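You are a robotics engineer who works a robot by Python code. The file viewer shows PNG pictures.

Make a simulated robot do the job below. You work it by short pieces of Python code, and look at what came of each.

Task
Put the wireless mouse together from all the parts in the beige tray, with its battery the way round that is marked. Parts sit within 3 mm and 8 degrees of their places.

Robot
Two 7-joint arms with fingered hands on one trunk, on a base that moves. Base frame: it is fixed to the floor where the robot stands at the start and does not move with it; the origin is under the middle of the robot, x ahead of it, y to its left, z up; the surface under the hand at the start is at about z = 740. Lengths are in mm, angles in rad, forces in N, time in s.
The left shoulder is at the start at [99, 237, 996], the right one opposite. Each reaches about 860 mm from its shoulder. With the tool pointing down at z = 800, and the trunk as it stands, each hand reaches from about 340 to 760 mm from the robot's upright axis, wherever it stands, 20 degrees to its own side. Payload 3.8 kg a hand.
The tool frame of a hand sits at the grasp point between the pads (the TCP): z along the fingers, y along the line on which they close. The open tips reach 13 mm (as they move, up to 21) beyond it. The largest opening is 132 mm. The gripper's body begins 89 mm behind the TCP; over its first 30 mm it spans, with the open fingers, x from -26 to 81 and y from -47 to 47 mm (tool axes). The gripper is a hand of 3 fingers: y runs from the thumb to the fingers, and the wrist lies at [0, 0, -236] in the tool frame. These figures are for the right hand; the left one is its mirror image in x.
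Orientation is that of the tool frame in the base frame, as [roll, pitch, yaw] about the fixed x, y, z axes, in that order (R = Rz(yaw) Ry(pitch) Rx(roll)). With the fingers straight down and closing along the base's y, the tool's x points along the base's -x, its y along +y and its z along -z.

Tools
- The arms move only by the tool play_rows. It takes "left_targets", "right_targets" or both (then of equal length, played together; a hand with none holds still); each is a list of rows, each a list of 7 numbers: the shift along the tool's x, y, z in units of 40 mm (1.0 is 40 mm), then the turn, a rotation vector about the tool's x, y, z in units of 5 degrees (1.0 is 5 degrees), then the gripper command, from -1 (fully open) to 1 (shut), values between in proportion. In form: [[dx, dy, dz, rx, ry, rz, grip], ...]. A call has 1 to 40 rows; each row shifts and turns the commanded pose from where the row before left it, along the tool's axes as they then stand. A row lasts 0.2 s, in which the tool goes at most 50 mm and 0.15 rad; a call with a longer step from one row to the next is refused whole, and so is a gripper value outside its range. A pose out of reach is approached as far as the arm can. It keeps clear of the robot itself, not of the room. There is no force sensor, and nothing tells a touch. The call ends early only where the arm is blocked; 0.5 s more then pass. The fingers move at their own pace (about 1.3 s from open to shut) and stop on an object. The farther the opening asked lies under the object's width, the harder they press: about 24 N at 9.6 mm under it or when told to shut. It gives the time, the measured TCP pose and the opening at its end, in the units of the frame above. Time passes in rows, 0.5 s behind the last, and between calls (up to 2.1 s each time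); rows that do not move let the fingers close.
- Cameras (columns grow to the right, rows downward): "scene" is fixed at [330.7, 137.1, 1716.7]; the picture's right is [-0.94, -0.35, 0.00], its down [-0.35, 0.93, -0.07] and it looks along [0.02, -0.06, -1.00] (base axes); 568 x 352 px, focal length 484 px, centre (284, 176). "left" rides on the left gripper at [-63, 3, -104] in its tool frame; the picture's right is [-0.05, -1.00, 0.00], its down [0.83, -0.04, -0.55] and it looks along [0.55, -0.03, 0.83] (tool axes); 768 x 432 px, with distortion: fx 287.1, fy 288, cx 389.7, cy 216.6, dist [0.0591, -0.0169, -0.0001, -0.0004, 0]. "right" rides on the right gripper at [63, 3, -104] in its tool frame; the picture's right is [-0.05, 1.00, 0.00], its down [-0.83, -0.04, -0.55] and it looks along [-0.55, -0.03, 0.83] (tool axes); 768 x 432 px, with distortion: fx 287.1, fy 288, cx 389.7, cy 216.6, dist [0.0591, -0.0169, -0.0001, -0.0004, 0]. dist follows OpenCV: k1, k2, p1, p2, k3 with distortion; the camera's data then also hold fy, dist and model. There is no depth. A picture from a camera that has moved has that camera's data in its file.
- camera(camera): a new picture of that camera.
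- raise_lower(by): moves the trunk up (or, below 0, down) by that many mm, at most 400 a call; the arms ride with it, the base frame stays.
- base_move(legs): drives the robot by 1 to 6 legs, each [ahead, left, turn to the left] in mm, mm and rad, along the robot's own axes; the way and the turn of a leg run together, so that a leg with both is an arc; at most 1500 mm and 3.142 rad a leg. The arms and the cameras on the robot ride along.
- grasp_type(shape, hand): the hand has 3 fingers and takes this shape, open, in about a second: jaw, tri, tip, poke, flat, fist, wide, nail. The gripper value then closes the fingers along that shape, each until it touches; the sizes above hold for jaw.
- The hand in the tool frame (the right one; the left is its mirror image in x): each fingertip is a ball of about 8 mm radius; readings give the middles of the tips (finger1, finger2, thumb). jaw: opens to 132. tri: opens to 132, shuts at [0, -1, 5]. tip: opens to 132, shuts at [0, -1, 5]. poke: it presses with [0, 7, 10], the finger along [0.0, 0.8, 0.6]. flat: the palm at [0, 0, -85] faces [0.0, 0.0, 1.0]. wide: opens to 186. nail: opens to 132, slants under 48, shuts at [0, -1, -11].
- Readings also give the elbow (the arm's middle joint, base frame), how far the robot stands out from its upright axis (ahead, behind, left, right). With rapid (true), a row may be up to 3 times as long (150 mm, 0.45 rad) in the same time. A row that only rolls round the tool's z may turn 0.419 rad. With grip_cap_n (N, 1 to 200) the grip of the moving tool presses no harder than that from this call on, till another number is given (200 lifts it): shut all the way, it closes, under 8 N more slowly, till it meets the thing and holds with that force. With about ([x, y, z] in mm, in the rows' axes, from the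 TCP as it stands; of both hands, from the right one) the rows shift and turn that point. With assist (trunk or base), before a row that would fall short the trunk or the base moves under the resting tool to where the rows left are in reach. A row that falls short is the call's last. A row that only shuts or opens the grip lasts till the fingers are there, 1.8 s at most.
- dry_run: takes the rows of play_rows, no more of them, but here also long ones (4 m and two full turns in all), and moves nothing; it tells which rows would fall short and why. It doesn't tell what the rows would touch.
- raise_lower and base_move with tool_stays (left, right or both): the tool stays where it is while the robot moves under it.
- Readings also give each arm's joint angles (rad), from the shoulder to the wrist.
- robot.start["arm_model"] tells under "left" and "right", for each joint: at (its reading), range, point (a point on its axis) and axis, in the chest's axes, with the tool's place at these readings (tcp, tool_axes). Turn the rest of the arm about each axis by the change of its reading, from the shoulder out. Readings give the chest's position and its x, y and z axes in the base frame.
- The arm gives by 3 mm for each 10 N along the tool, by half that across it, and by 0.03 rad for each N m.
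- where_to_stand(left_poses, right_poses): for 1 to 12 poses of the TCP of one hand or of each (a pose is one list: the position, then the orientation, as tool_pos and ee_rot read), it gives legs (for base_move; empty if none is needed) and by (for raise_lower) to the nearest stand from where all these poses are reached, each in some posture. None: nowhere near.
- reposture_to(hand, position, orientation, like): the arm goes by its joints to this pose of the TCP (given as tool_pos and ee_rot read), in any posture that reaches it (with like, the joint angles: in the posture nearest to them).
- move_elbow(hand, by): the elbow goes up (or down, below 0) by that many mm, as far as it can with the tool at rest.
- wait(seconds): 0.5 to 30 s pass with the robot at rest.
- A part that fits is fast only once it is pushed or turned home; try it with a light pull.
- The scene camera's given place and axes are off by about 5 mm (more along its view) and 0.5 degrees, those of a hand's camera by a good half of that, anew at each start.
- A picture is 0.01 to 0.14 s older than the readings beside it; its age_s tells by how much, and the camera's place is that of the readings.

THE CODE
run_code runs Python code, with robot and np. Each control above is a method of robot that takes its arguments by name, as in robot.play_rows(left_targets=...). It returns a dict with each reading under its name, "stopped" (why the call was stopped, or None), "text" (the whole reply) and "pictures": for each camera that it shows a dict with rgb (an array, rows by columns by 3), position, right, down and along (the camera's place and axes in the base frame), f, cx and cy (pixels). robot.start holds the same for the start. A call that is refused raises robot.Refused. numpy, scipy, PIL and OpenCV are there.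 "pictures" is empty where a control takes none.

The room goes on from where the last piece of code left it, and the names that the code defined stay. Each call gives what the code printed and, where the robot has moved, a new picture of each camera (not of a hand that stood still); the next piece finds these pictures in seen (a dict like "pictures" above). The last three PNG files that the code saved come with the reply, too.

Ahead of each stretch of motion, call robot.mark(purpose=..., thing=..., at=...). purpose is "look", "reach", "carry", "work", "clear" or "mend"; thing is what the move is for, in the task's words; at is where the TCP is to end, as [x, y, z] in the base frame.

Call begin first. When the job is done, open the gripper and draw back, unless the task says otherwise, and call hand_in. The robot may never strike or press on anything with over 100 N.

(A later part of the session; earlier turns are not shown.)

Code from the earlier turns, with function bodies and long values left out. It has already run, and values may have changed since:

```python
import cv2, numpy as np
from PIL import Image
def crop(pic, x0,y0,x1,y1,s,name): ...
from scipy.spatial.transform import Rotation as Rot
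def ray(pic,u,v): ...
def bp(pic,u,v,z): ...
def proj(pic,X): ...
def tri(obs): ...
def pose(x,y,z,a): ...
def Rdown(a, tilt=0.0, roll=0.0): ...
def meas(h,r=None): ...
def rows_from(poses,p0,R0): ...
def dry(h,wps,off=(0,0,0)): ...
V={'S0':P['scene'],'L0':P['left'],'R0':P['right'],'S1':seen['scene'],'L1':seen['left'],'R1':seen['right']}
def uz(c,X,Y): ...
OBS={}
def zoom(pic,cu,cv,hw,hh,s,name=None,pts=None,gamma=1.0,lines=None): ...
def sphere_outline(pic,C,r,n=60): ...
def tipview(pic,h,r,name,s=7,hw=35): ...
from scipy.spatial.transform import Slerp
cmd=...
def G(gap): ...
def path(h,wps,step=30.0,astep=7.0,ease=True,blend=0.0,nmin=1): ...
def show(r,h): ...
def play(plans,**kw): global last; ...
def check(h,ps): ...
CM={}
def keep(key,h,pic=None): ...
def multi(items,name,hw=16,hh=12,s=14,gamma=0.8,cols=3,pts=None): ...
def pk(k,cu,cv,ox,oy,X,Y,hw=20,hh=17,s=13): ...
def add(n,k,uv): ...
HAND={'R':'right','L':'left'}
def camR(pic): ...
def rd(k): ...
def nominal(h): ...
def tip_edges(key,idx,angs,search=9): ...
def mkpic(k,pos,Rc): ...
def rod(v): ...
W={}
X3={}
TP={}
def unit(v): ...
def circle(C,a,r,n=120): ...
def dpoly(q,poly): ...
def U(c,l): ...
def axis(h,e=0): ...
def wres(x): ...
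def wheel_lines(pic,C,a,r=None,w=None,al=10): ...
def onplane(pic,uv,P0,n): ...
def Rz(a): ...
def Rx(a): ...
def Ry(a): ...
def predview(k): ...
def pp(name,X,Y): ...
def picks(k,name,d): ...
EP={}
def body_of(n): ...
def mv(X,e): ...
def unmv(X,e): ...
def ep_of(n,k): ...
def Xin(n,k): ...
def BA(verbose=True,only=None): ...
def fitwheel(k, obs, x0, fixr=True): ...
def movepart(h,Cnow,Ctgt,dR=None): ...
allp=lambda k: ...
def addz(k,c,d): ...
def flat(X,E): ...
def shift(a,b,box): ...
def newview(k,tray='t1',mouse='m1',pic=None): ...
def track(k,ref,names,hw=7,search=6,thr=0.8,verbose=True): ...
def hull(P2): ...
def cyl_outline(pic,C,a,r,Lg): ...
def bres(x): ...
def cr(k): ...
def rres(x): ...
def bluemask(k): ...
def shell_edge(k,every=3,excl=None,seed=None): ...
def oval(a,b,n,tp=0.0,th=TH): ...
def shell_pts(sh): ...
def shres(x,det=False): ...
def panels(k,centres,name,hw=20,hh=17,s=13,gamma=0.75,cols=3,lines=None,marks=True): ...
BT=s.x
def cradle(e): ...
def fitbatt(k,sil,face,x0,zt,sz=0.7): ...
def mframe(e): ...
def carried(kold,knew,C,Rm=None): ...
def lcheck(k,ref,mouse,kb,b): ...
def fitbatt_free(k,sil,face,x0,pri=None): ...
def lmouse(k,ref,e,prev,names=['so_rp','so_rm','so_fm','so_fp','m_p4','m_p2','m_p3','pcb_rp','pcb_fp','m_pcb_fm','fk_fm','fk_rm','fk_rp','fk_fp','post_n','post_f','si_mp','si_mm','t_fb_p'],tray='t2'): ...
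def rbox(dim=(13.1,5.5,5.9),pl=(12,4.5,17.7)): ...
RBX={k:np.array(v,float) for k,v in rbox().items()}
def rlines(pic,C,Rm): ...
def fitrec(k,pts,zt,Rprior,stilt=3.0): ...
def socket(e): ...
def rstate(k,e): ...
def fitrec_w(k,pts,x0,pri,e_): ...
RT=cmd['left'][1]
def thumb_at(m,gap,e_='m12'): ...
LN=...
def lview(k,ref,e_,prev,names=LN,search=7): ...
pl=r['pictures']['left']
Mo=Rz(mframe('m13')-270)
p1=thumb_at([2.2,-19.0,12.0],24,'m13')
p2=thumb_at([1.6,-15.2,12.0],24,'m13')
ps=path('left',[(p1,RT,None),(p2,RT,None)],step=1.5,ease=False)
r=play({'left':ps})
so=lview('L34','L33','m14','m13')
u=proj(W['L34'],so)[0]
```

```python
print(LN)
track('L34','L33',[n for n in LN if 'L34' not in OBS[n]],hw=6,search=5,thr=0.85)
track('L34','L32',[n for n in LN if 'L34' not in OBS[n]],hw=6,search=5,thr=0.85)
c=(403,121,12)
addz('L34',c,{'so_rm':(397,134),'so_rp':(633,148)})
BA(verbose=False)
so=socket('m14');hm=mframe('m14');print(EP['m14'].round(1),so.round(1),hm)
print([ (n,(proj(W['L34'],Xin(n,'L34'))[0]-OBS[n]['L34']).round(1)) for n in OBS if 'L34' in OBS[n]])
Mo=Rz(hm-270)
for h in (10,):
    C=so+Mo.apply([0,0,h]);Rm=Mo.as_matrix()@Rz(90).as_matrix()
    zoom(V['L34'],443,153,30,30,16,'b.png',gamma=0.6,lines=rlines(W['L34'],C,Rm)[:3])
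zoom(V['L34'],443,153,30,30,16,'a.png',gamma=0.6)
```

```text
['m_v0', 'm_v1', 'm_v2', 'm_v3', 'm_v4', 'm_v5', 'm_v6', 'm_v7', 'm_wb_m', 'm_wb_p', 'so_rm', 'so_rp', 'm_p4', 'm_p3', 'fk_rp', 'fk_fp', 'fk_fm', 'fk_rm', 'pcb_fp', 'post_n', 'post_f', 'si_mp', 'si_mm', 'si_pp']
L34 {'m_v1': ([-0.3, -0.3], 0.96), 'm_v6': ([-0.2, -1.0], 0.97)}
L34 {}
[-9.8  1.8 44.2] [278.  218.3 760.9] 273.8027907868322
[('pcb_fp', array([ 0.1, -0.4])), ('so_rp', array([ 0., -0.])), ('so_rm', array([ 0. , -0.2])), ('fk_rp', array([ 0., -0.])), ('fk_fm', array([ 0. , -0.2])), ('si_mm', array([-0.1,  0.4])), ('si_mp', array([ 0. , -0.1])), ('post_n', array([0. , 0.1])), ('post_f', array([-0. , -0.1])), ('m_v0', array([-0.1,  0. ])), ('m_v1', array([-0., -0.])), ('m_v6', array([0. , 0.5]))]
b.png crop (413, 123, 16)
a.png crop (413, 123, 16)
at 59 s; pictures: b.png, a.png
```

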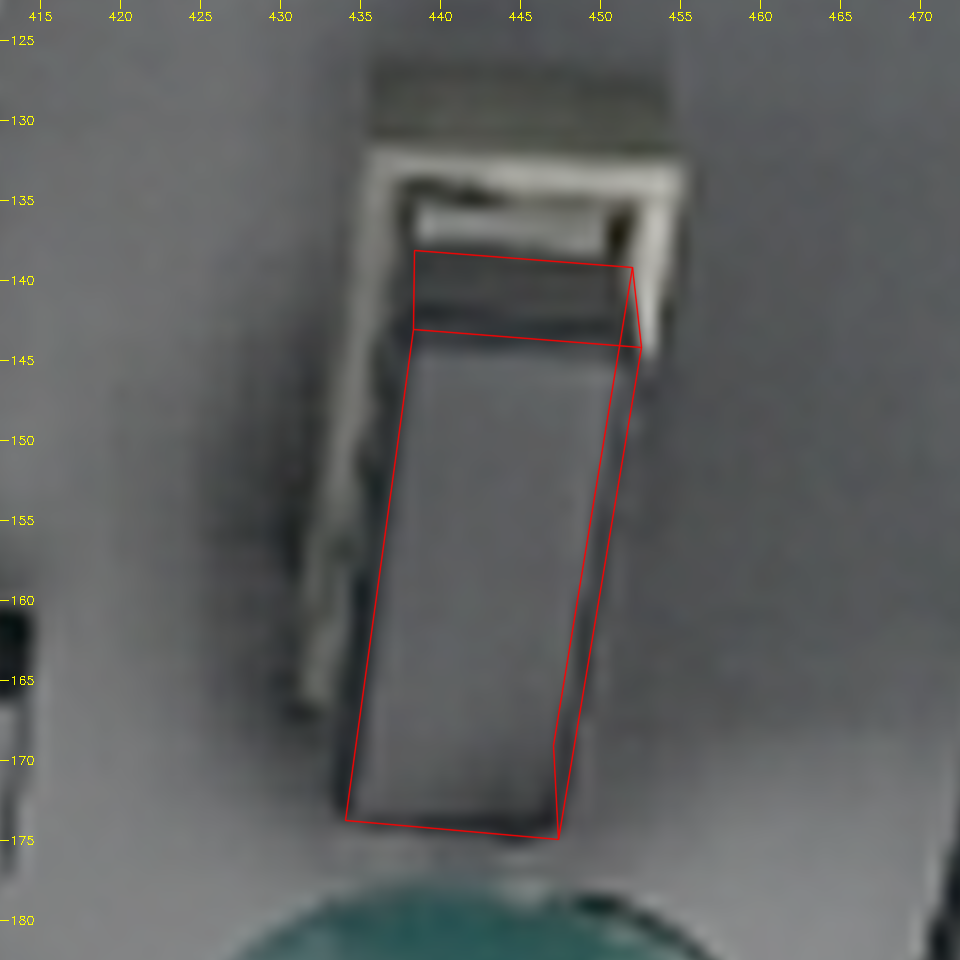

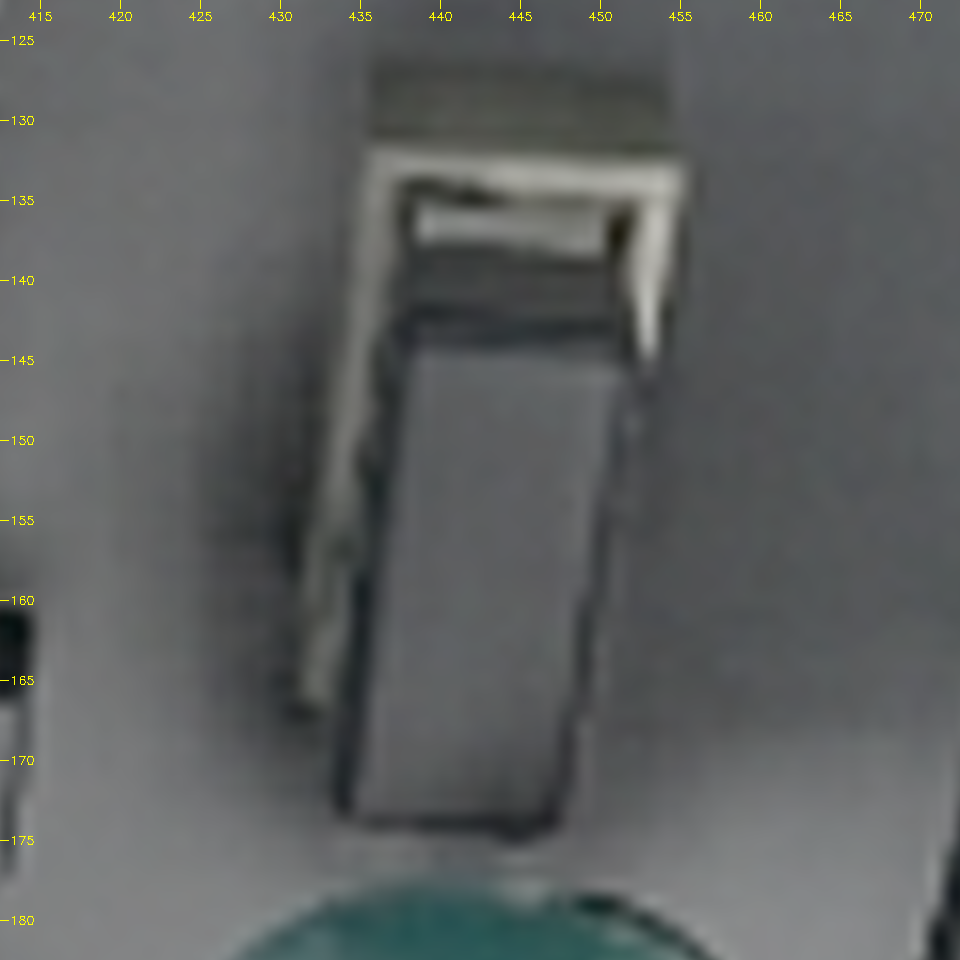

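```python
armerr=np.array([1.1,1.0,-0.6])
p1=thumb_at([1.0,-17.5,19.0],24,'m14');p2=thumb_at([0.3,-11,23.5],24,'m14');p3=thumb_at([-0.3,0,21.5],24,'m14')
robot.mark(purpose='reach',thing='receiver',at=p3.round(1).tolist())
ps=path('left',[(p1,RT,None),(p2,RT,None),(p3,RT,None)],step=7)
print(len(ps))
r=play({'left':ps})
```

```text
5
left t 59.8 stopped None pos [257.7 215.5 789.1] cmd [256.78 216.18 789.54] d [ 0.9 -0.7 -0.4] rot err(deg, base) [-0.35  0.04 -0.17]
  gap 23.5 tips [[-11.9, 20.4, 5.3], [12.1, 20.0, 6.3], [0.2, -20.8, 3.6]] q [1.833, 1.086, -1.066, 2.313, -1.398, 1.649, 1.707]
at 60 s; pictures: scene, left
```

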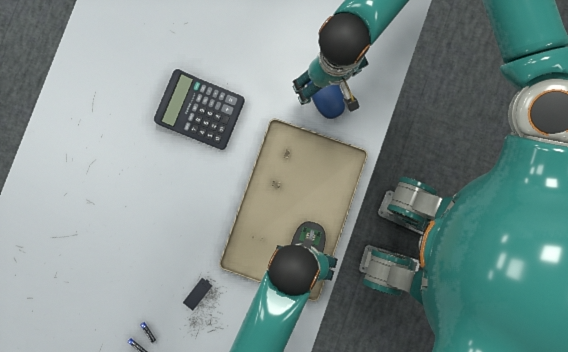

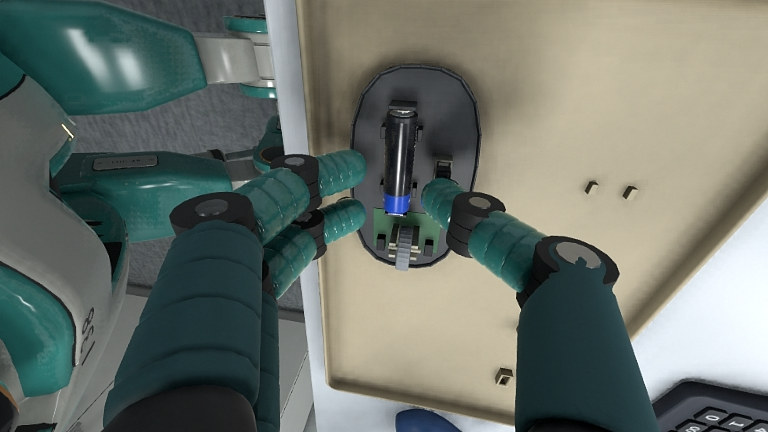

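```python
so=lview('L35','L34','m15','m14')
u=proj(W['L35'],so)[0];Mo=Rz(mframe('m15')-270)
C=so+Mo.apply([0,0,10]);Rm=Mo.as_matrix()@Rz(90).as_matrix()
zoom(V['L35'],u[0],u[1]+5,40,40,12,'b.png',gamma=0.6,lines=rlines(W['L35'],C,Rm)[:3])
```

```text
L35 ['pcb_fp', 'fk_rp', 'fk_fm', 'si_mm', 'si_mp', 'post_n', 'post_f', 'm_v0', 'm_v6']
[-9.8  1.8 43.8] [-9.7  1.8 44.6] tips [array([-41.3,  11.2,  25. ]), array([-41.4, -12.8,  24.1]), array([-0.5, -1.4, 21. ])] arm err [ 0.8 -0.2 -1.1]
b.png crop (402, 140, 12)
at 60 s; pictures: b.png
```

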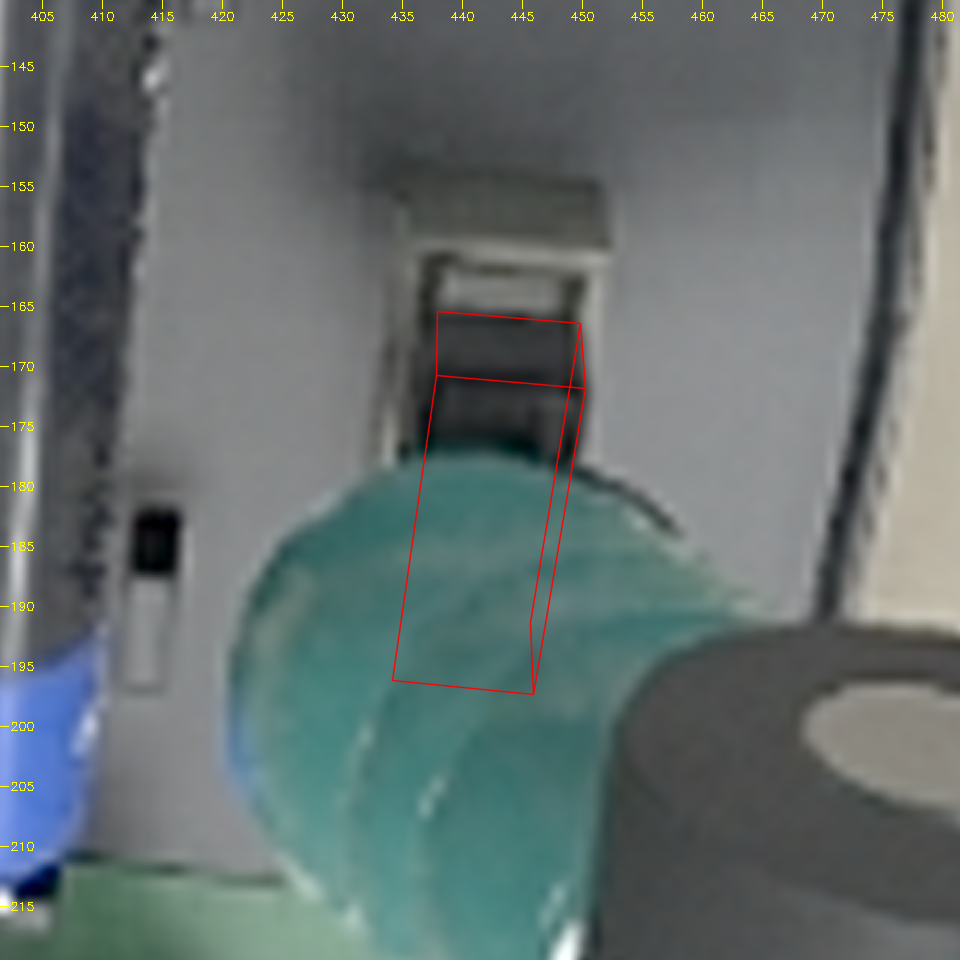

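```python
p0=cmd['left'][0].copy()
p1=p0+[0,0.9,-3.0];p2=p0+[0,0.9,-7.7]
robot.mark(purpose='work',thing='receiver',at=p2.round(1).tolist())
ps=[(p1,RT,cmd['left'][2])]+[(p1+(p2-p1)*t,RT,cmd['left'][2]) for t in (0.33,0.67,1)]
r=play({'left':ps},grip_cap_n=20)
```

```text
left t 61.0 stopped None pos [257.8 217.8 786.1] cmd [256.78 217.08 781.84] d [1.  0.7 4.3] rot err(deg, base) [-0.43 -0.6  -0.11]
  gap 23.7 tips [[-11.9, 20.4, 5.3], [12.1, 20.0, 6.3], [-1.3, -19.1, 3.1]] q [1.826, 1.089, -1.068, 2.318, -1.415, 1.646, 1.703]
at 61 s; pictures: scene
```

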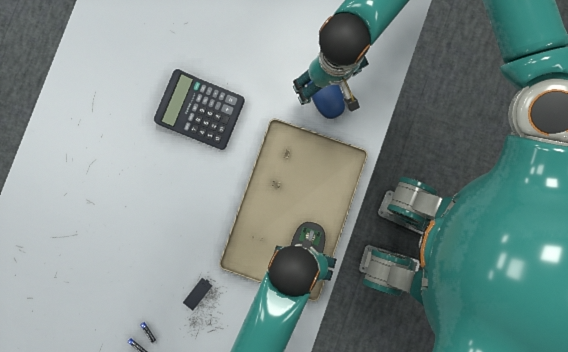

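```python
so=lview('L36','L35','m16','m15')
u=proj(W['L36'],so)[0];Mo=Rz(mframe('m16')-270)
C=so+Mo.apply([0,0,10]);Rm=Mo.as_matrix()@Rz(90).as_matrix()
zoom(V['L36'],u[0],u[1]+5,40,40,12,'b.png',gamma=0.6,lines=rlines(W['L36'],C,Rm)[:3])
```

```text
L36 ['pcb_fp', 'fk_rp', 'fk_fm', 'si_mm', 'si_mp', 'post_n', 'post_f', 'm_v0', 'm_v6']
[-9.7  1.8 44.1] [-9.9  2.6 46.3] tips [array([-39.5,  11.7,  22.1]), array([-39.6, -12.3,  21.2]), array([-0.2,  0.6, 19.3])] arm err [2.4 0.3 4. ]
b.png crop (397, 143, 12)
at 61 s; pictures: b.png
```

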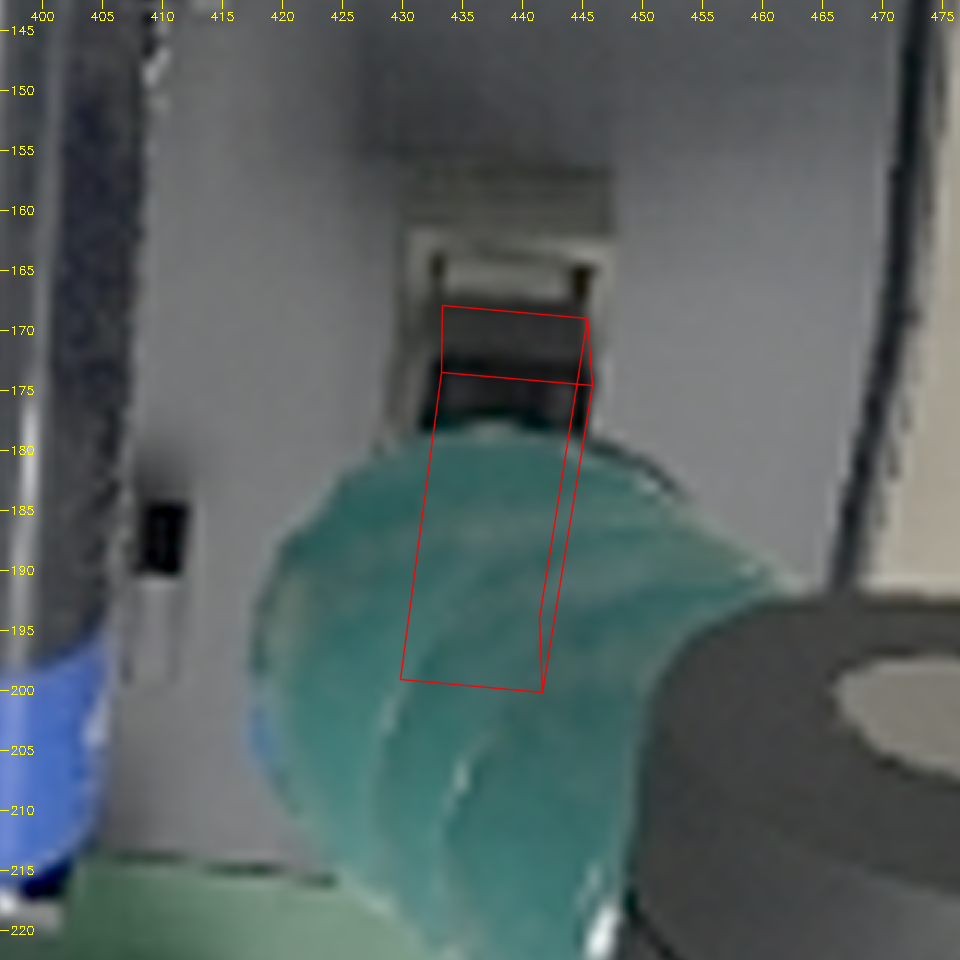

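```python
p0=cmd['left'][0].copy()
p2=p0+[-0.3,-0.2,-2.6]
robot.mark(purpose='work',thing='receiver',at=p2.round(1).tolist())
r=play({'left':[((p0+p2)/2,RT,cmd['left'][2]),(p2,RT,cmd['left'][2])]})
```

```text
left t 61.9 stopped None pos [257.9 217.5 786.5] cmd [256.48 216.88 779.24] d [1.4 0.6 7.3] rot err(deg, base) [-0.12 -0.87  0.  ]
  gap 22.4 tips [[-11.9, 20.4, 5.3], [12.1, 20.0, 6.3], [-0.2, -19.2, 4.1]] q [1.827, 1.087, -1.068, 2.318, -1.417, 1.648, 1.709]
at 62 s; pictures: scene
```

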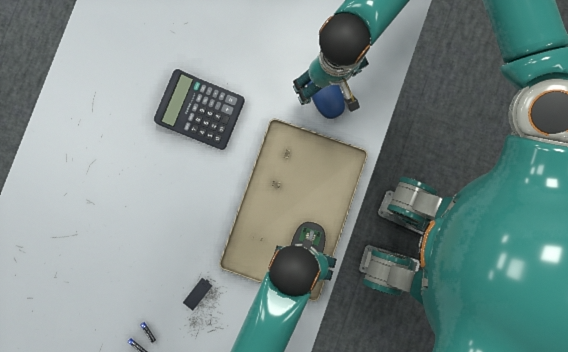

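```python
so=lview('L37','L36','m17','m16')
u=proj(W['L37'],so)[0];Mo=Rz(mframe('m17')-270)
C=so+Mo.apply([0,0,10]);Rm=Mo.as_matrix()@Rz(90).as_matrix()
zoom(V['L37'],u[0],u[1]+5,40,40,12,'b.png',gamma=0.6,lines=rlines(W['L37'],C,Rm)[:3])
print(V['L37']['position'],V['L36']['position'])
```

```text
L37 ['pcb_fp', 'fk_rp', 'fk_fm', 'si_mm', 'si_mp', 'post_n', 'post_f', 'm_v0', 'm_v6']
[-9.8  2.6 46. ] [-10.    2.5  46.2] tips [array([-39.5,  11.5,  22.6]), array([-39.6, -12.5,  21.6]), array([-0.2, -0.7, 18.9])] arm err [2.4 0.2 7.1]
b.png crop (397, 142, 12)
[265.1 282.4 890.3] [266.2 282.5 888.6]
at 62 s; pictures: b.png
```

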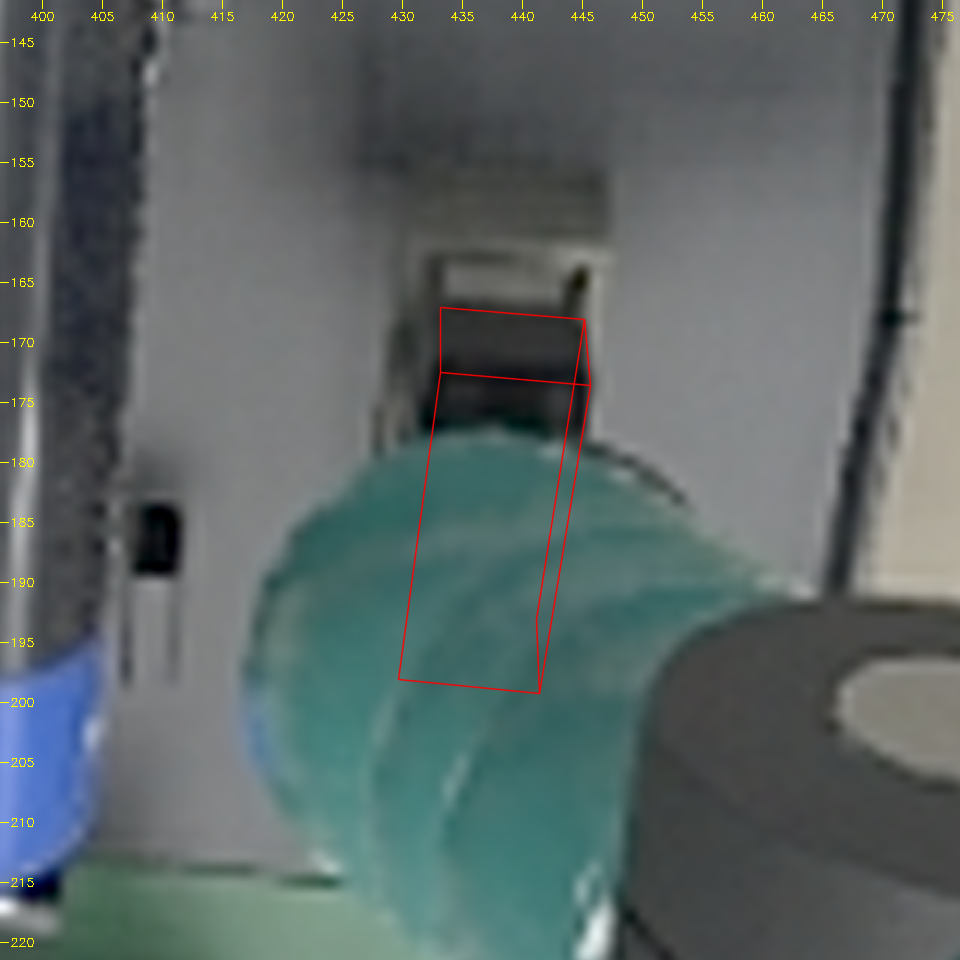

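```python
so=socket('m17');hm=mframe('m17');Mo=Rz(hm-270);print(so.round(1),hm)
RV=Rz(hm-270)*Ry(-6)*Rdown(270)
print(RV.apply([0,0,1]).round(2),RV.apply([0,-1,0]).round(2),RT.apply([0,-1,0]).round(2))
bat=so+Mo.apply([-21.4,10.5,0.6])
armerr=np.array([0.8,0.2,-0.8])
pv=bat-RV.apply([0,-0.5,16.7])-armerr
p0=cmd['left'][0].copy();g0=cmd['left'][2]
ps=[(p0+[0.3,0,4],RT,g0),(p0+[0.3,0,9],RT,g0),(p0+[0.3,0,15],RT,g0)]
sl=Slerp([0,1],Rot.concatenate([RT,RV]))
pa=ps[-1][0];pb=pv+[0,0,5.5]
for t,gg,dz in ((0.35,0.85,1.5),(0.75,1,2.5),(1,1,0)):
    ps.append((pa+(pb-pa)*t+[0,0,dz],sl(t),gg))
for p,R,g in ps:
    gap=(1-g)*66
    print(p.round(1),[Mo.inv().apply(p+R.apply(t)-so).round(1) for t in ([12,8+gap/2,5],[0,-9-gap/2,4])])
robot.mark(purpose='reach',thing='battery',at=pb.round(1).tolist())
r=play({'left':ps},grip_cap_n=24)
```

```text
[277.6 219.  761. ] 273.961831555687
[ 0.1   0.01 -0.99] [0.99 0.07 0.1 ] [ 0.99  0.06 -0.14]
[256.8 216.9 783.2] [array([-41.6, -12.4,  20.1]), array([-0.7, -0.9, 15.4])]
[256.8 216.9 788.2] [array([-41.6, -12.4,  25.1]), array([-0.7, -0.9, 20.4])]
[256.8 216.9 794.2] [array([-41.6, -12.4,  31.1]), array([-0.7, -0.9, 26.4])]
[255.3 220.6 792.3] [array([-35.4,  -8.7,  27. ]), array([-8.4,  3.1, 26.6])]
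[253.6 224.9 789.4] [array([-31.4,  -4.4,  23.1]), array([-14.4,   7.6,  24.8])]
[252.5 227.6 784.4] [array([-31.9,  -1.6,  17.6]), array([-15.1,  10.4,  20.4])]
left t 64.0 stopped None pos [253.8 227.5 786.4] cmd [252.49 227.63 784.44] d [ 1.3 -0.1  2. ] rot err(deg, base) [-0.01  0.12 -0.08]
  gap 0.2 tips [[-12.2, 2.9, 4.2], [12.1, 2.5, 4.4], [0.3, -4.1, 2.6]] q [1.557, 0.915, -0.735, 2.512, -1.662, 2.004, 1.874]
at 64 s; pictures: scene, left
```

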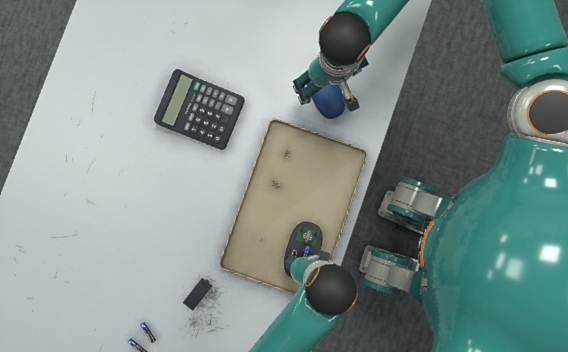

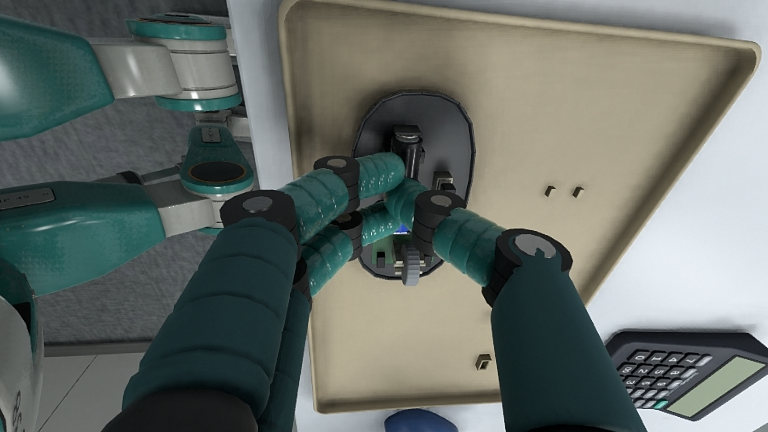

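```python
so=lview('L38','L35','m18','m17')
u=proj(W['L38'],so)[0];Mo=Rz(mframe('m18')-270)
C=so+Mo.apply([0,0,10]);Rm=Mo.as_matrix()@Rz(90).as_matrix()
zoom(V['L38'],u[0]-30,u[1]-15,75,70,7,'b.png',gamma=0.6,lines=rlines(W['L38'],C,Rm)[:3])
print(BT)
```

```text
L38 ['si_mm', 'si_mp', 'post_n', 'post_f']
[-10.1   2.5  46.2] [-0.  0.  0.] tips [array([-37.4,  24.9,  19.9]), array([-35.8,   0.6,  19.7]), array([-30. ,  12.7,  22.2])] arm err [1.  0.2 0.9]
b.png crop (344, 115, 7)
[594.644 171.835 747.066 212.56    6.955  49.066]
at 64 s; pictures: b.png
```

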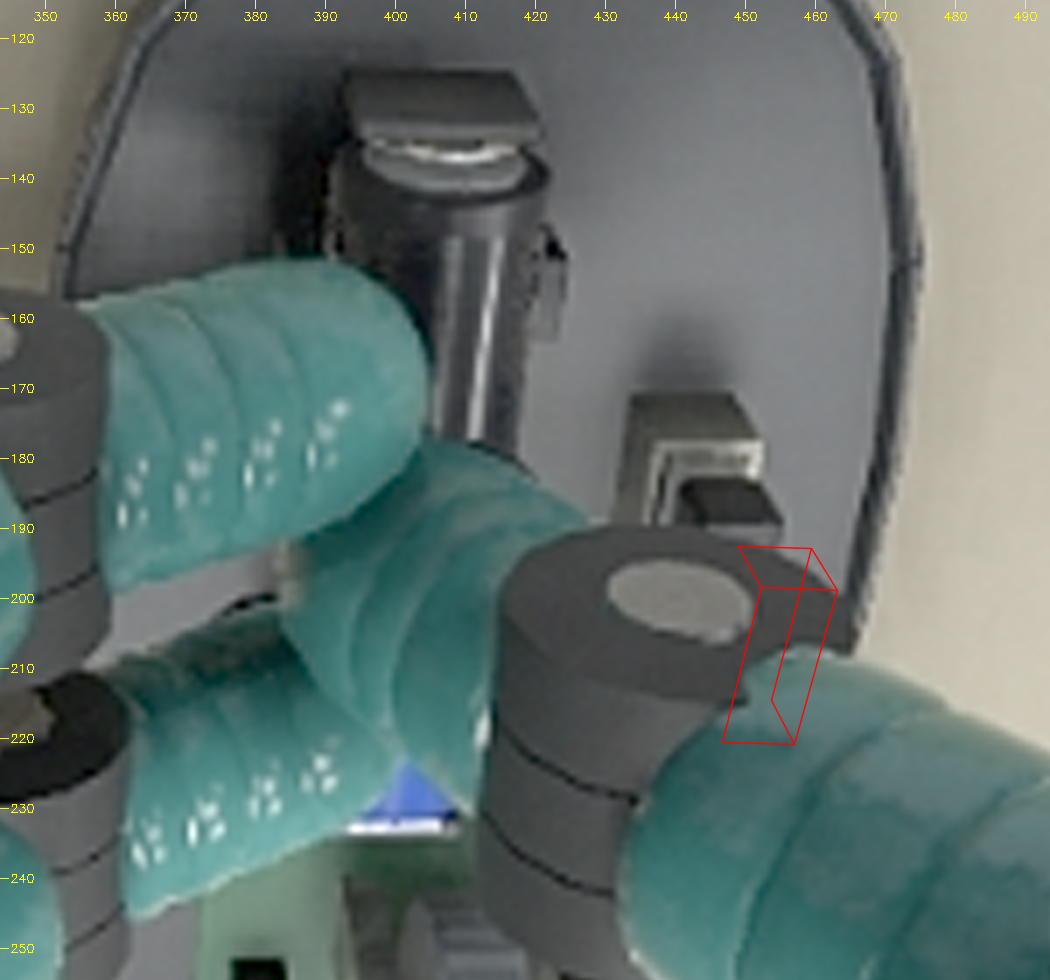

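```python
EP['m18']=EP['m17'].copy()
print([ (n,sorted(OBS[n],key=lambda k:(k[0],int(k[1:])))[-4:]) for n in OBS if body_of(n)=='mouse'])
pts=[proj(W['L38'],Xin(n,'L38'))[0] for n in OBS if body_of(n)=='mouse' and n in X3]
zoom(V['L38'],412,150,75,70,7,'b.png',gamma=0.6,pts=pts)
zoom(V['L38'],412,250,75,45,7,'a.png',gamma=0.6,pts=pts)
so=socket('m17');Mi=Rz(-(mframe('m17')-270))
for n in OBS:
    if body_of(n)=='mouse' and n in X3: print(n,Mi.apply(mv(X3[n],EP['m17'])-so).round(1),proj(W['L38'],Xin(n,'L38'))[0].round(1))
```

```text
[('pcb_rp', ['L20', 'L21', 'R11', 'S1']), ('pcb_fp', ['L36', 'L37', 'R11', 'S1']), ('pcb_rm', ['R8', 'R9', 'R11', 'S1']), ('plus', ['R8', 'R9', 'R11', 'S1']), ('minus', ['R8', 'R9', 'R11', 'S1']), ('so_rp', ['L34', 'R6', 'R7', 'R11']), ('so_fp', ['L7', 'L20', 'L21', 'R11']), ('so_fm', ['L7', 'L20', 'R6', 'R11']), ('so_rm', ['R6', 'R7', 'R8', 'R11']), ('fk_rp', ['L35', 'L36', 'L37', 'S1']), ('fk_fp', ['L27', 'L28', 'L29', 'S1']), ('fk_rm', ['L29', 'R6', 'R7', 'S1']), ('fk_fm', ['L37', 'R6', 'R7', 'S1']), ('m_pcb_fm', ['L20', 'R6', 'R7', 'R11']), ('m_fb_f', ['R6', 'R7', 'R8']), ('m_fb_r', ['R6', 'R7', 'R8', 'R9']), ('m_p1', ['L7', 'R6', 'R7']), ('m_p2', ['L7', 'L20', 'R6', 'R7']), ('m_p3', ['L14', 'L20', 'R6', 'R7']), ('m_p4', ['L20', 'L22', 'R6', 'R7']), ('m_wt_m', ['L19', 'L21', 'L22', 'R9']), ('m_wt_p', ['L14', 'L19', 'L21', 'L32']), ('m_wb_m', ['L19', 'L20', 'L21', 'L32']), ('m_wb_p', ['L20', 'L21', 'L22', 'L23']), ('m_v0', ['L34', 'L35', 'L36', 'L37']), ('m_v1', ['L31', 'L32', 'L33', 'L34']), ('m_v2', ['L29', 'L30', 'L31', 'L32']), ('m_v3', ['L14', 'L21', 'L32']), ('m_v4', ['L27', 'L28', 'L29', 'L32']), ('m_v5', ['L21', 'L26', 'L27', 'L32']), ('m_v6', ['L34', 'L35', 'L36', 'L37']), ('m_v7', ['L14', 'L21', 'L26'])]
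b.png crop (337, 80, 7)
a.png crop (337, 205, 7)
pcb_rp [  4.2 -27.9  -7.3] [429.2 228.4]
pcb_fp [  4.2 -55.7  -7.2] [423.8 263.3]
pcb_rm [-35.5 -27.8  -7.3] [362.3 229.7]
plus [-21.7 -12.9  -7.5] [387.1 207.3]
minus [-22.1  20.5  -7.5] [389.3 149.5]
so_rp [ 4.   7.9 -0. ] [441.  179.5]
so_fp [ 4.2 -7.9 -0. ] [436.8 206.4]
so_fm [-4.1 -7.9  0. ] [421.7 206.5]
so_rm [-4.1  7.9  0. ] [425.3 179.7]
fk_rp [ -9.5 -37.6  11.3] [410.1 263. ]
fk_fp [ -9.5 -45.9  11.3] [408.7 273.8]
fk_rm [-21.5 -37.7  11.3] [388.5 263.9]
fk_fm [-21.5 -45.7  11.4] [387.9 274.5]
m_pcb_fm [-35.4 -55.6  -7.4] [362.4 265.1]
m_fb_f [-23.6 -46.2  -7.3] [381.6 253.3]
m_fb_r [-23.5 -36.9  -7.3] [382.3 241.4]
m_p1 [-30.  -11.8  -2.4] [372.6 210.9]
m_p2 [-12.9 -11.9  -1.8] [404.2 211.1]
m_p3 [-30.   18.1  -1.5] [373.9 158.9]
m_p4 [-12.8  18.   -1.5] [409.4 159.4]
m_wt_m [-27.2  31.1   2.9] [381.4 134.7]
m_wt_p [-15.7  31.3   2.9] [407.3 134.8]
m_wb_m [-27.3  31.2  -7.7] [379.5 127. ]
m_wb_p [-15.6  31.3  -7.7] [404.1 127.4]
m_v0 [-39.8  31.9  -7.7] [352.5 124.8]
m_v1 [-32.5  40.5  -7.8] [368.4 105.6]
m_v2 [-23.9  43.9  -7.3] [387.9  98.3]
m_v3 [-15.4  44.5  -7.3] [407.2  97.3]
m_v4 [-7.  44.1 -7.2] [425.5  99. ]
m_v5 [ 1.6 40.6 -7.3] [443.  107.6]
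m_v6 [ 9.1 32.1 -7.3] [455.3 126.7]
m_v7 [13.8 18.3 -7.7] [459.3 154.1]
at 64 s; pictures: b.png, a.png
```

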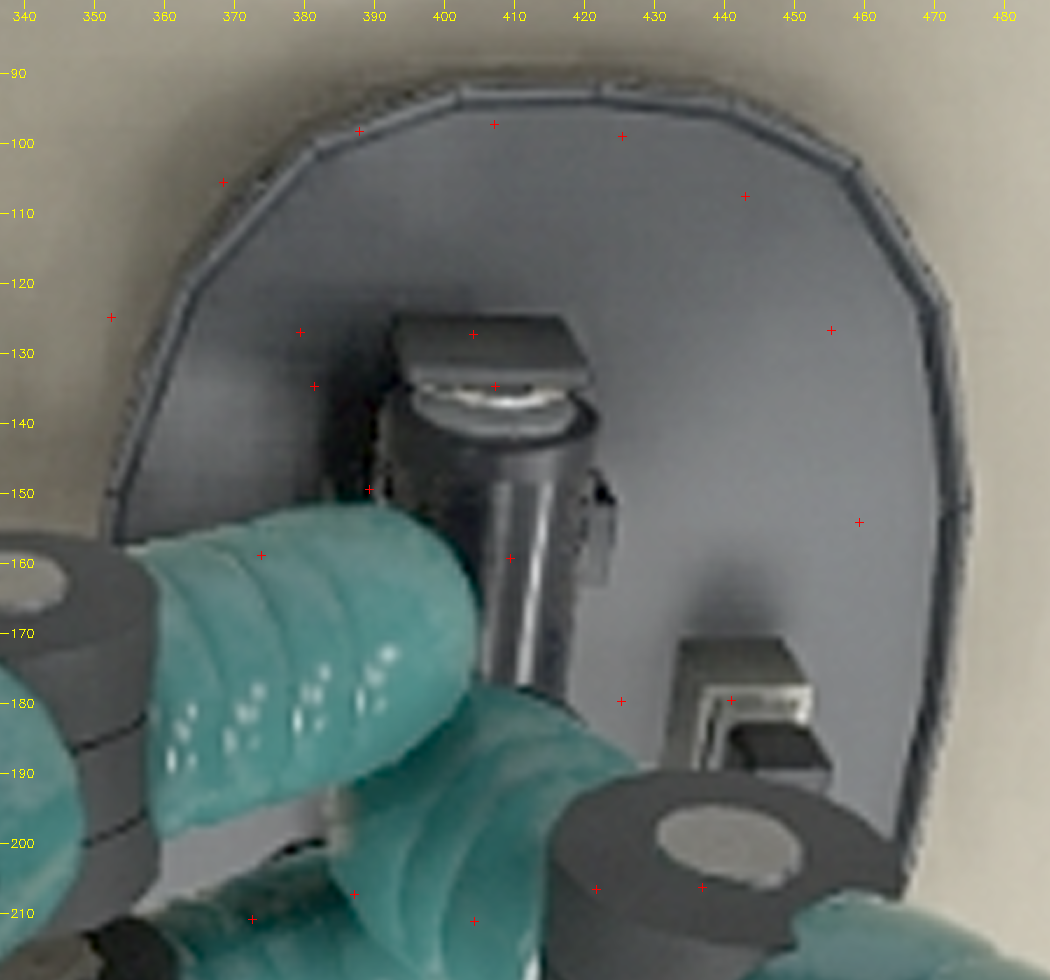

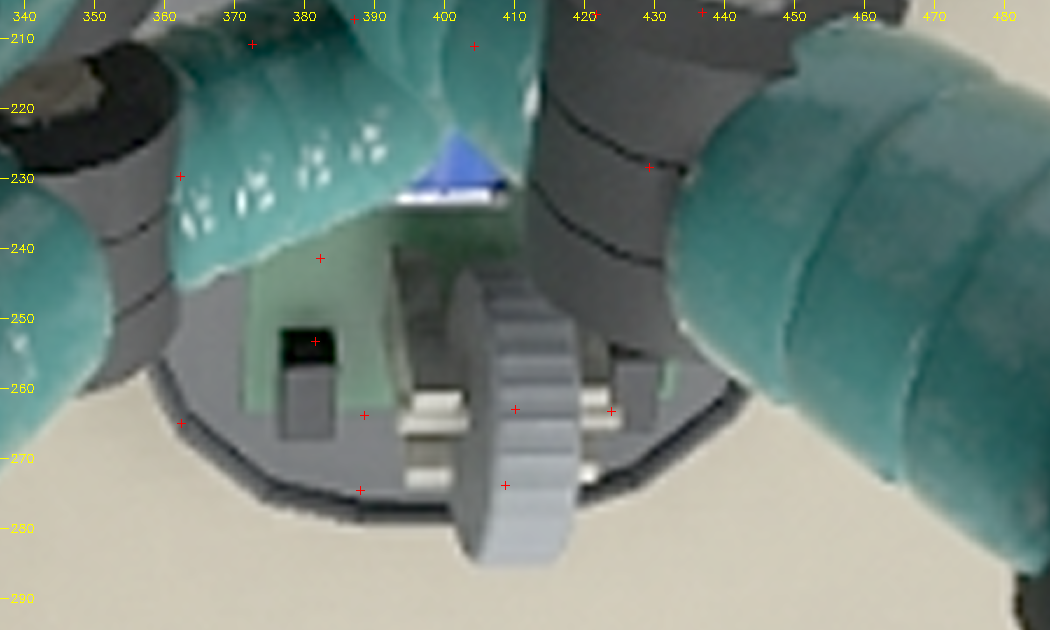

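```python
c=(337,80,7)
addz('L38',c,{'m_v0':(200,293),'m_v1':(318,157),'m_v2':(460,104),'m_v3':(600,102),'m_v4':(730,112),'m_v5':(845,175),'m_v6':(920,308),'m_v7':(940,508),'m_wb_m':(393,316),'m_wb_p':(560,317),'m_wt_m':(408,388),'m_wt_p':(591,388),'so_rm':(702,686),'so_rp':(811,686)})
addz('L38',(337,205,7),{'m_pcb_fm':(246,408)})
EP['m18']=EP['m17']+[6.5,1,0]
BA(verbose=False)
print(EP['m17'].round(1),EP['m18'].round(1))
print([ (n,(proj(W['L38'],Xin(n,'L38'))[0]-OBS[n]['L38']).round(1)) for n in OBS if 'L38' in OBS[n]])
def tipsm(k,e_):
    so=socket(e_);Mi=Rz(-(mframe(e_)-270));p,R=TP[k]
    print('socket',so.round(1),'heading',round(mframe(e_),1),'tips',[Mi.apply(p+R@t-so).round(1) for t in rd(k)[HAND[k[0]]+'_fingertips']],'arm err',(p-CM[k][0]).round(1))
tipsm('L38','m18')
so=socket('m18');Mo=Rz(mframe('m18')-270)
C=so+Mo.apply([0,0,10]);Rm=Mo.as_matrix()@Rz(90).as_matrix()
L=rlines(W['L38'],C,Rm)[:3]
for z,col in ((0.6,(255,0,0)),(-0.9,(0,255,0))):
    o=cyl_outline(W['L38'],so+Mo.apply([-21.4,3.1,z]),Mo.apply([0,1,0]),BT[4],BT[5]);L.append((np.vstack([o,o[:1]]),col))
zoom(V['L38'],420,160,45,40,12,'b.png',gamma=0.6,lines=L)
```

```text
[-10.1   2.4  46. ] [-4.2  4.2 38.9]
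[('so_rp', array([ 0.5, -0.2])), ('so_rm', array([ 0.3, -0.1])), ('si_mm', array([-0. , -0.1])), ('si_mp', array([0., 0.])), ('post_n', array([0.1, 0. ])), ('post_f', array([-0.1,  0. ])), ('m_pcb_fm', array([-0.6,  0.3])), ('m_wt_m', array([ 0.4, -3.1])), ('m_wt_p', array([ 0.1, -2.9])), ('m_wb_m', array([-0.2, -0.5])), ('m_wb_p', array([ 0.4, -0.1])), ('m_v0', array([0.3, 0.2])), ('m_v1', array([0.1, 0.3])), ('m_v2', array([-0.2,  0.6])), ('m_v3', array([-0.7,  0.1])), ('m_v4', array([-1. ,  0.5])), ('m_v5', array([-0.4,  0.3])), ('m_v6', array([0.2, 0.6])), ('m_v7', array([ 0.3, -0.1]))]
socket [283.5 220.6 760.9] heading 273.6 tips [array([-31.8,  21.1,  19.6]), array([-31.2,  -3.1,  19.5]), array([-24.9,   8.7,  21.9])] arm err [1.2 0.1 0.6]
b.png crop (375, 120, 12)
at 64 s; pictures: b.png
```

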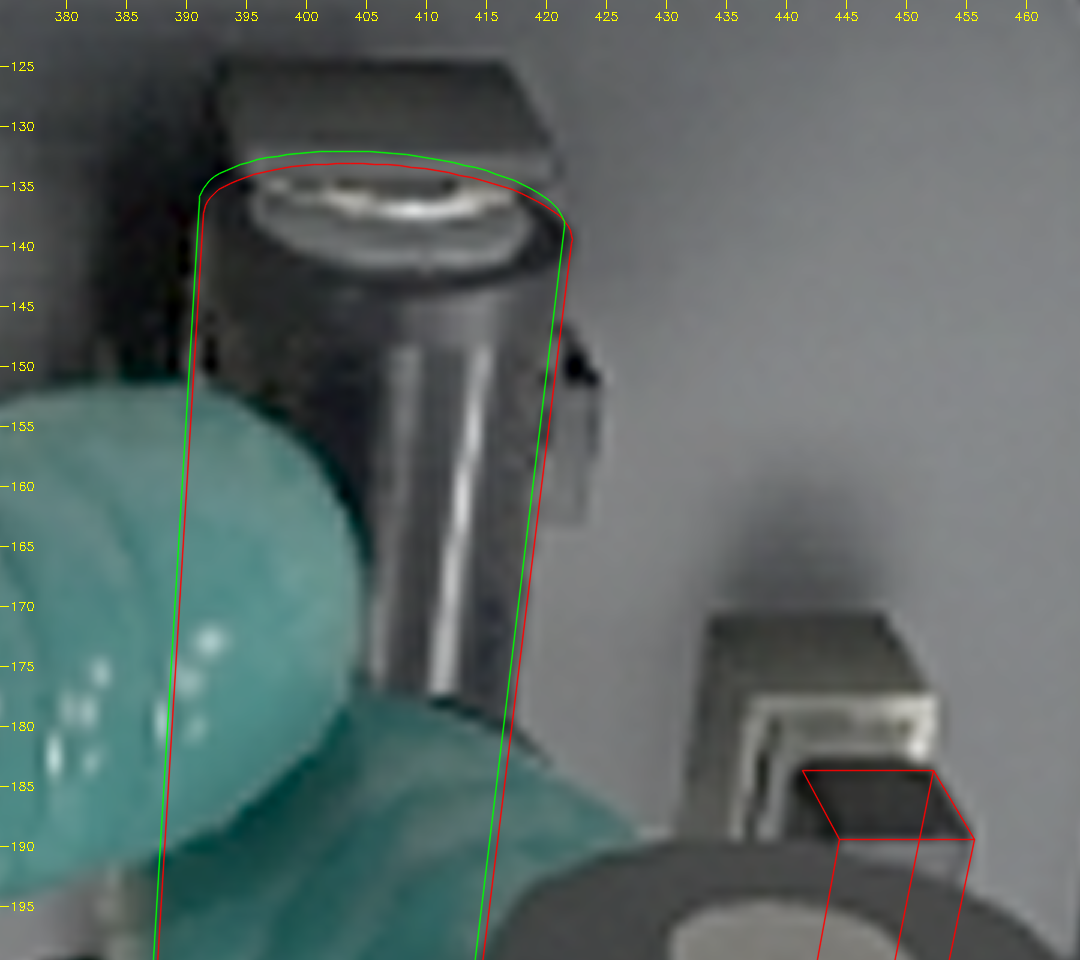

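```python
for n in ('m_wt_m','m_wt_p'): OBS[n].pop('L38')
BA(verbose=False)
so=socket('m18');hm=mframe('m18');Mo=Rz(hm-270);print(so.round(1),hm)
RV=Rz(hm-270)*Ry(-6)*Rdown(270)
bat=so+Mo.apply([-21.4,11.0,0.6])
armerr=np.array([1.0,0.2,0.0])
pv=bat-RV.apply([0,-1.1,16.1])-armerr
p0=cmd['left'][0].copy();g=G(1.6)
pb=pv+[0,0,3.5];print(p0,pb)
ps=[(p0+(pb-p0)*[0.5,0.5,0],RV,g),(p0+(pb-p0)*[0.95,0.95,0.25],RV,g),(p0+(pb-p0)*[1,1,0.65],RV,g),(pb,RV,g)]
robot.mark(purpose='reach',thing='battery',at=pb.round(1).tolist())
r=play({'left':ps})
```

```text
[283.4 220.7 761. ] 273.50171883828426
[252.487 227.627 784.444] [257.628 229.958 780.95 ]
left t 65.2 stopped None pos [259.4 228.8 780.4] cmd [257.63 229.96 780.95] d [ 1.8 -1.2 -0.5] rot err(deg, base) [-0.    0.01 -0.25]
  gap 0.2 tips [[-11.6, 2.3, 3.3], [12.5, 0.7, 4.4], [0.3, -1.4, 2.1]] q [1.613, 0.991, -0.833, 2.501, -1.669, 1.894, 1.843]
at 65 s; pictures: scene, left
```

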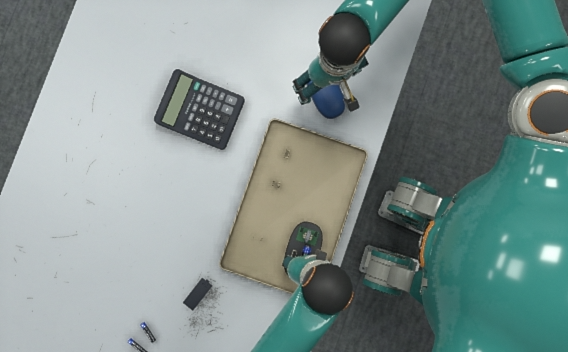

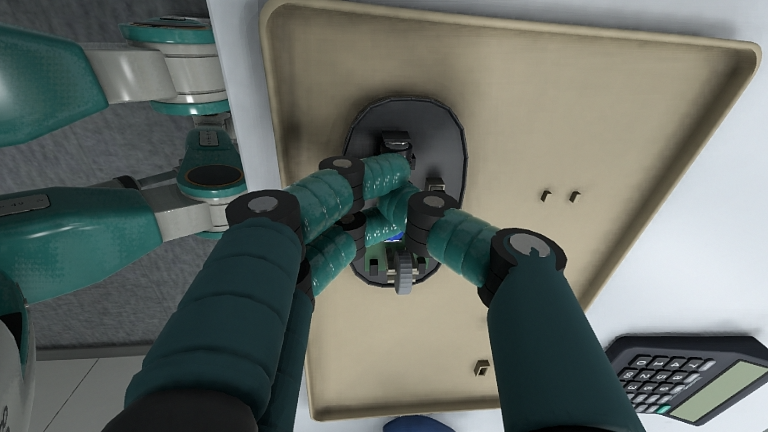

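```python
LN2=LN+['m_pcb_fm','m_wt_m','m_wt_p']
so=lview('L39','L38','m19','m18',names=LN2)
u=proj(W['L39'],so)[0];Mo=Rz(mframe('m19')-270)
zoom(V['L39'],u[0]-25,u[1]-15,75,70,7,'b.png',gamma=0.6)
```

```text
L39 ['so_rp', 'so_rm', 'si_mm', 'si_mp', 'post_n', 'post_f', 'm_pcb_fm', 'm_wb_m', 'm_wb_p', 'm_v1', 'm_v2', 'm_v3', 'm_v4', 'm_v5', 'm_v6', 'm_v7']
[-4.3  4.2 38.3] [-4.1  4.3 39.1] tips [array([-26. ,  21.9,  15.6]), array([-24.4,  -2.2,  14.7]), array([-22.5,  10. ,  17.2])] arm err [ 1.4 -0.5 -0.9]
b.png crop (335, 113, 7)
at 65 s; pictures: b.png
```

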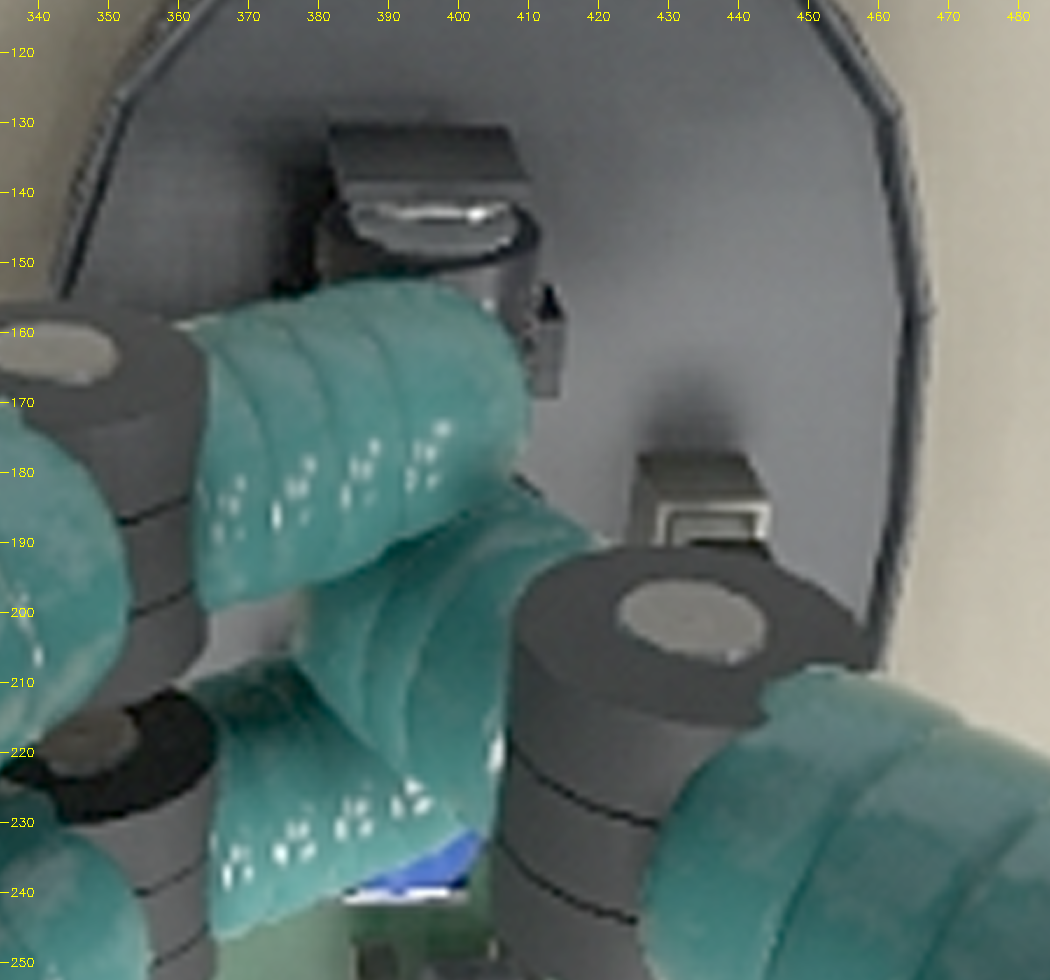

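```python
p0=cmd['left'][0].copy();g=G(4.6)
pa=p0+[0,1,1.5];pb=p0+[0.2,2.2,0.5]
robot.mark(purpose='reach',thing='battery',at=pb.round(1).tolist())
r=play({'left':[(pa,RV,g),(pb,RV,g)]})
```

```text
left t 66.1 stopped None pos [259.5 232.8 781.9] cmd [257.83 232.16 781.45] d [1.7 0.6 0.5] rot err(deg, base) [ 0.05  0.13 -0.08]
  gap 5.4 tips [[-12.2, 9.3, 5.1], [12.0, 9.8, 5.1], [0.0, -12.4, 4.4]] q [1.653, 1.037, -0.878, 2.508, -1.653, 1.84, 1.84]
at 66 s; pictures: scene, left
```

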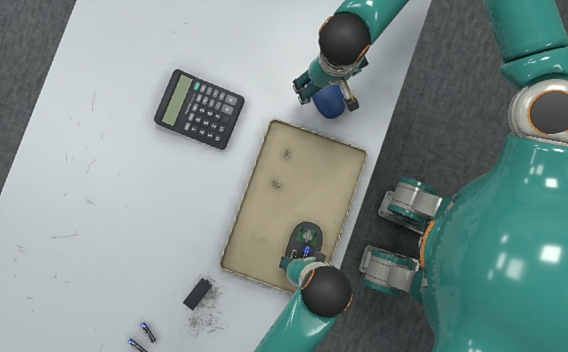

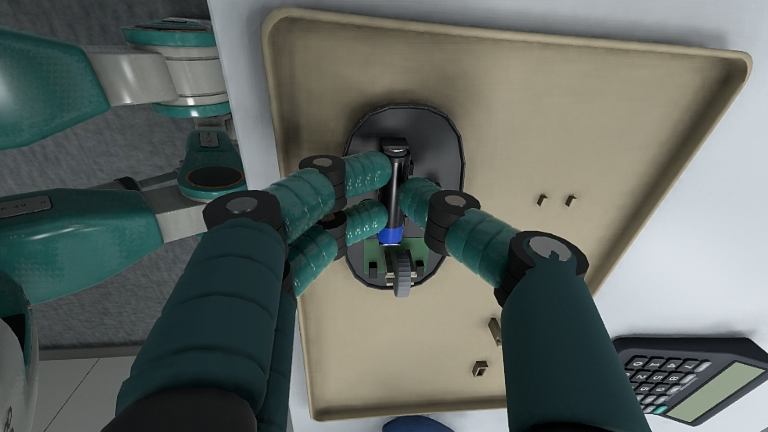

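```python
so=lview('L40','L39','m20','m19',names=LN2)
u=proj(W['L40'],so)[0];Mo=Rz(mframe('m20')-270)
zoom(V['L40'],u[0]-25,u[1]-15,75,70,7,'b.png',gamma=0.6)
```

```text
L40 ['si_mm', 'si_mp', 'post_n', 'post_f', 'm_pcb_fm', 'm_wb_m', 'm_wb_p', 'm_v1', 'm_v2', 'm_v4', 'm_v5', 'm_v6', 'm_v7']
[-4.   4.2 38.9] [-4.1  4.3 40.5] tips [array([-32.5,  26. ,  14.6]), array([-33.1,   1.8,  14.5]), array([-11. ,  13.7,  17.5])] arm err [1.2 0.8 0.1]
b.png crop (333, 118, 7)
at 66 s; pictures: b.png
```

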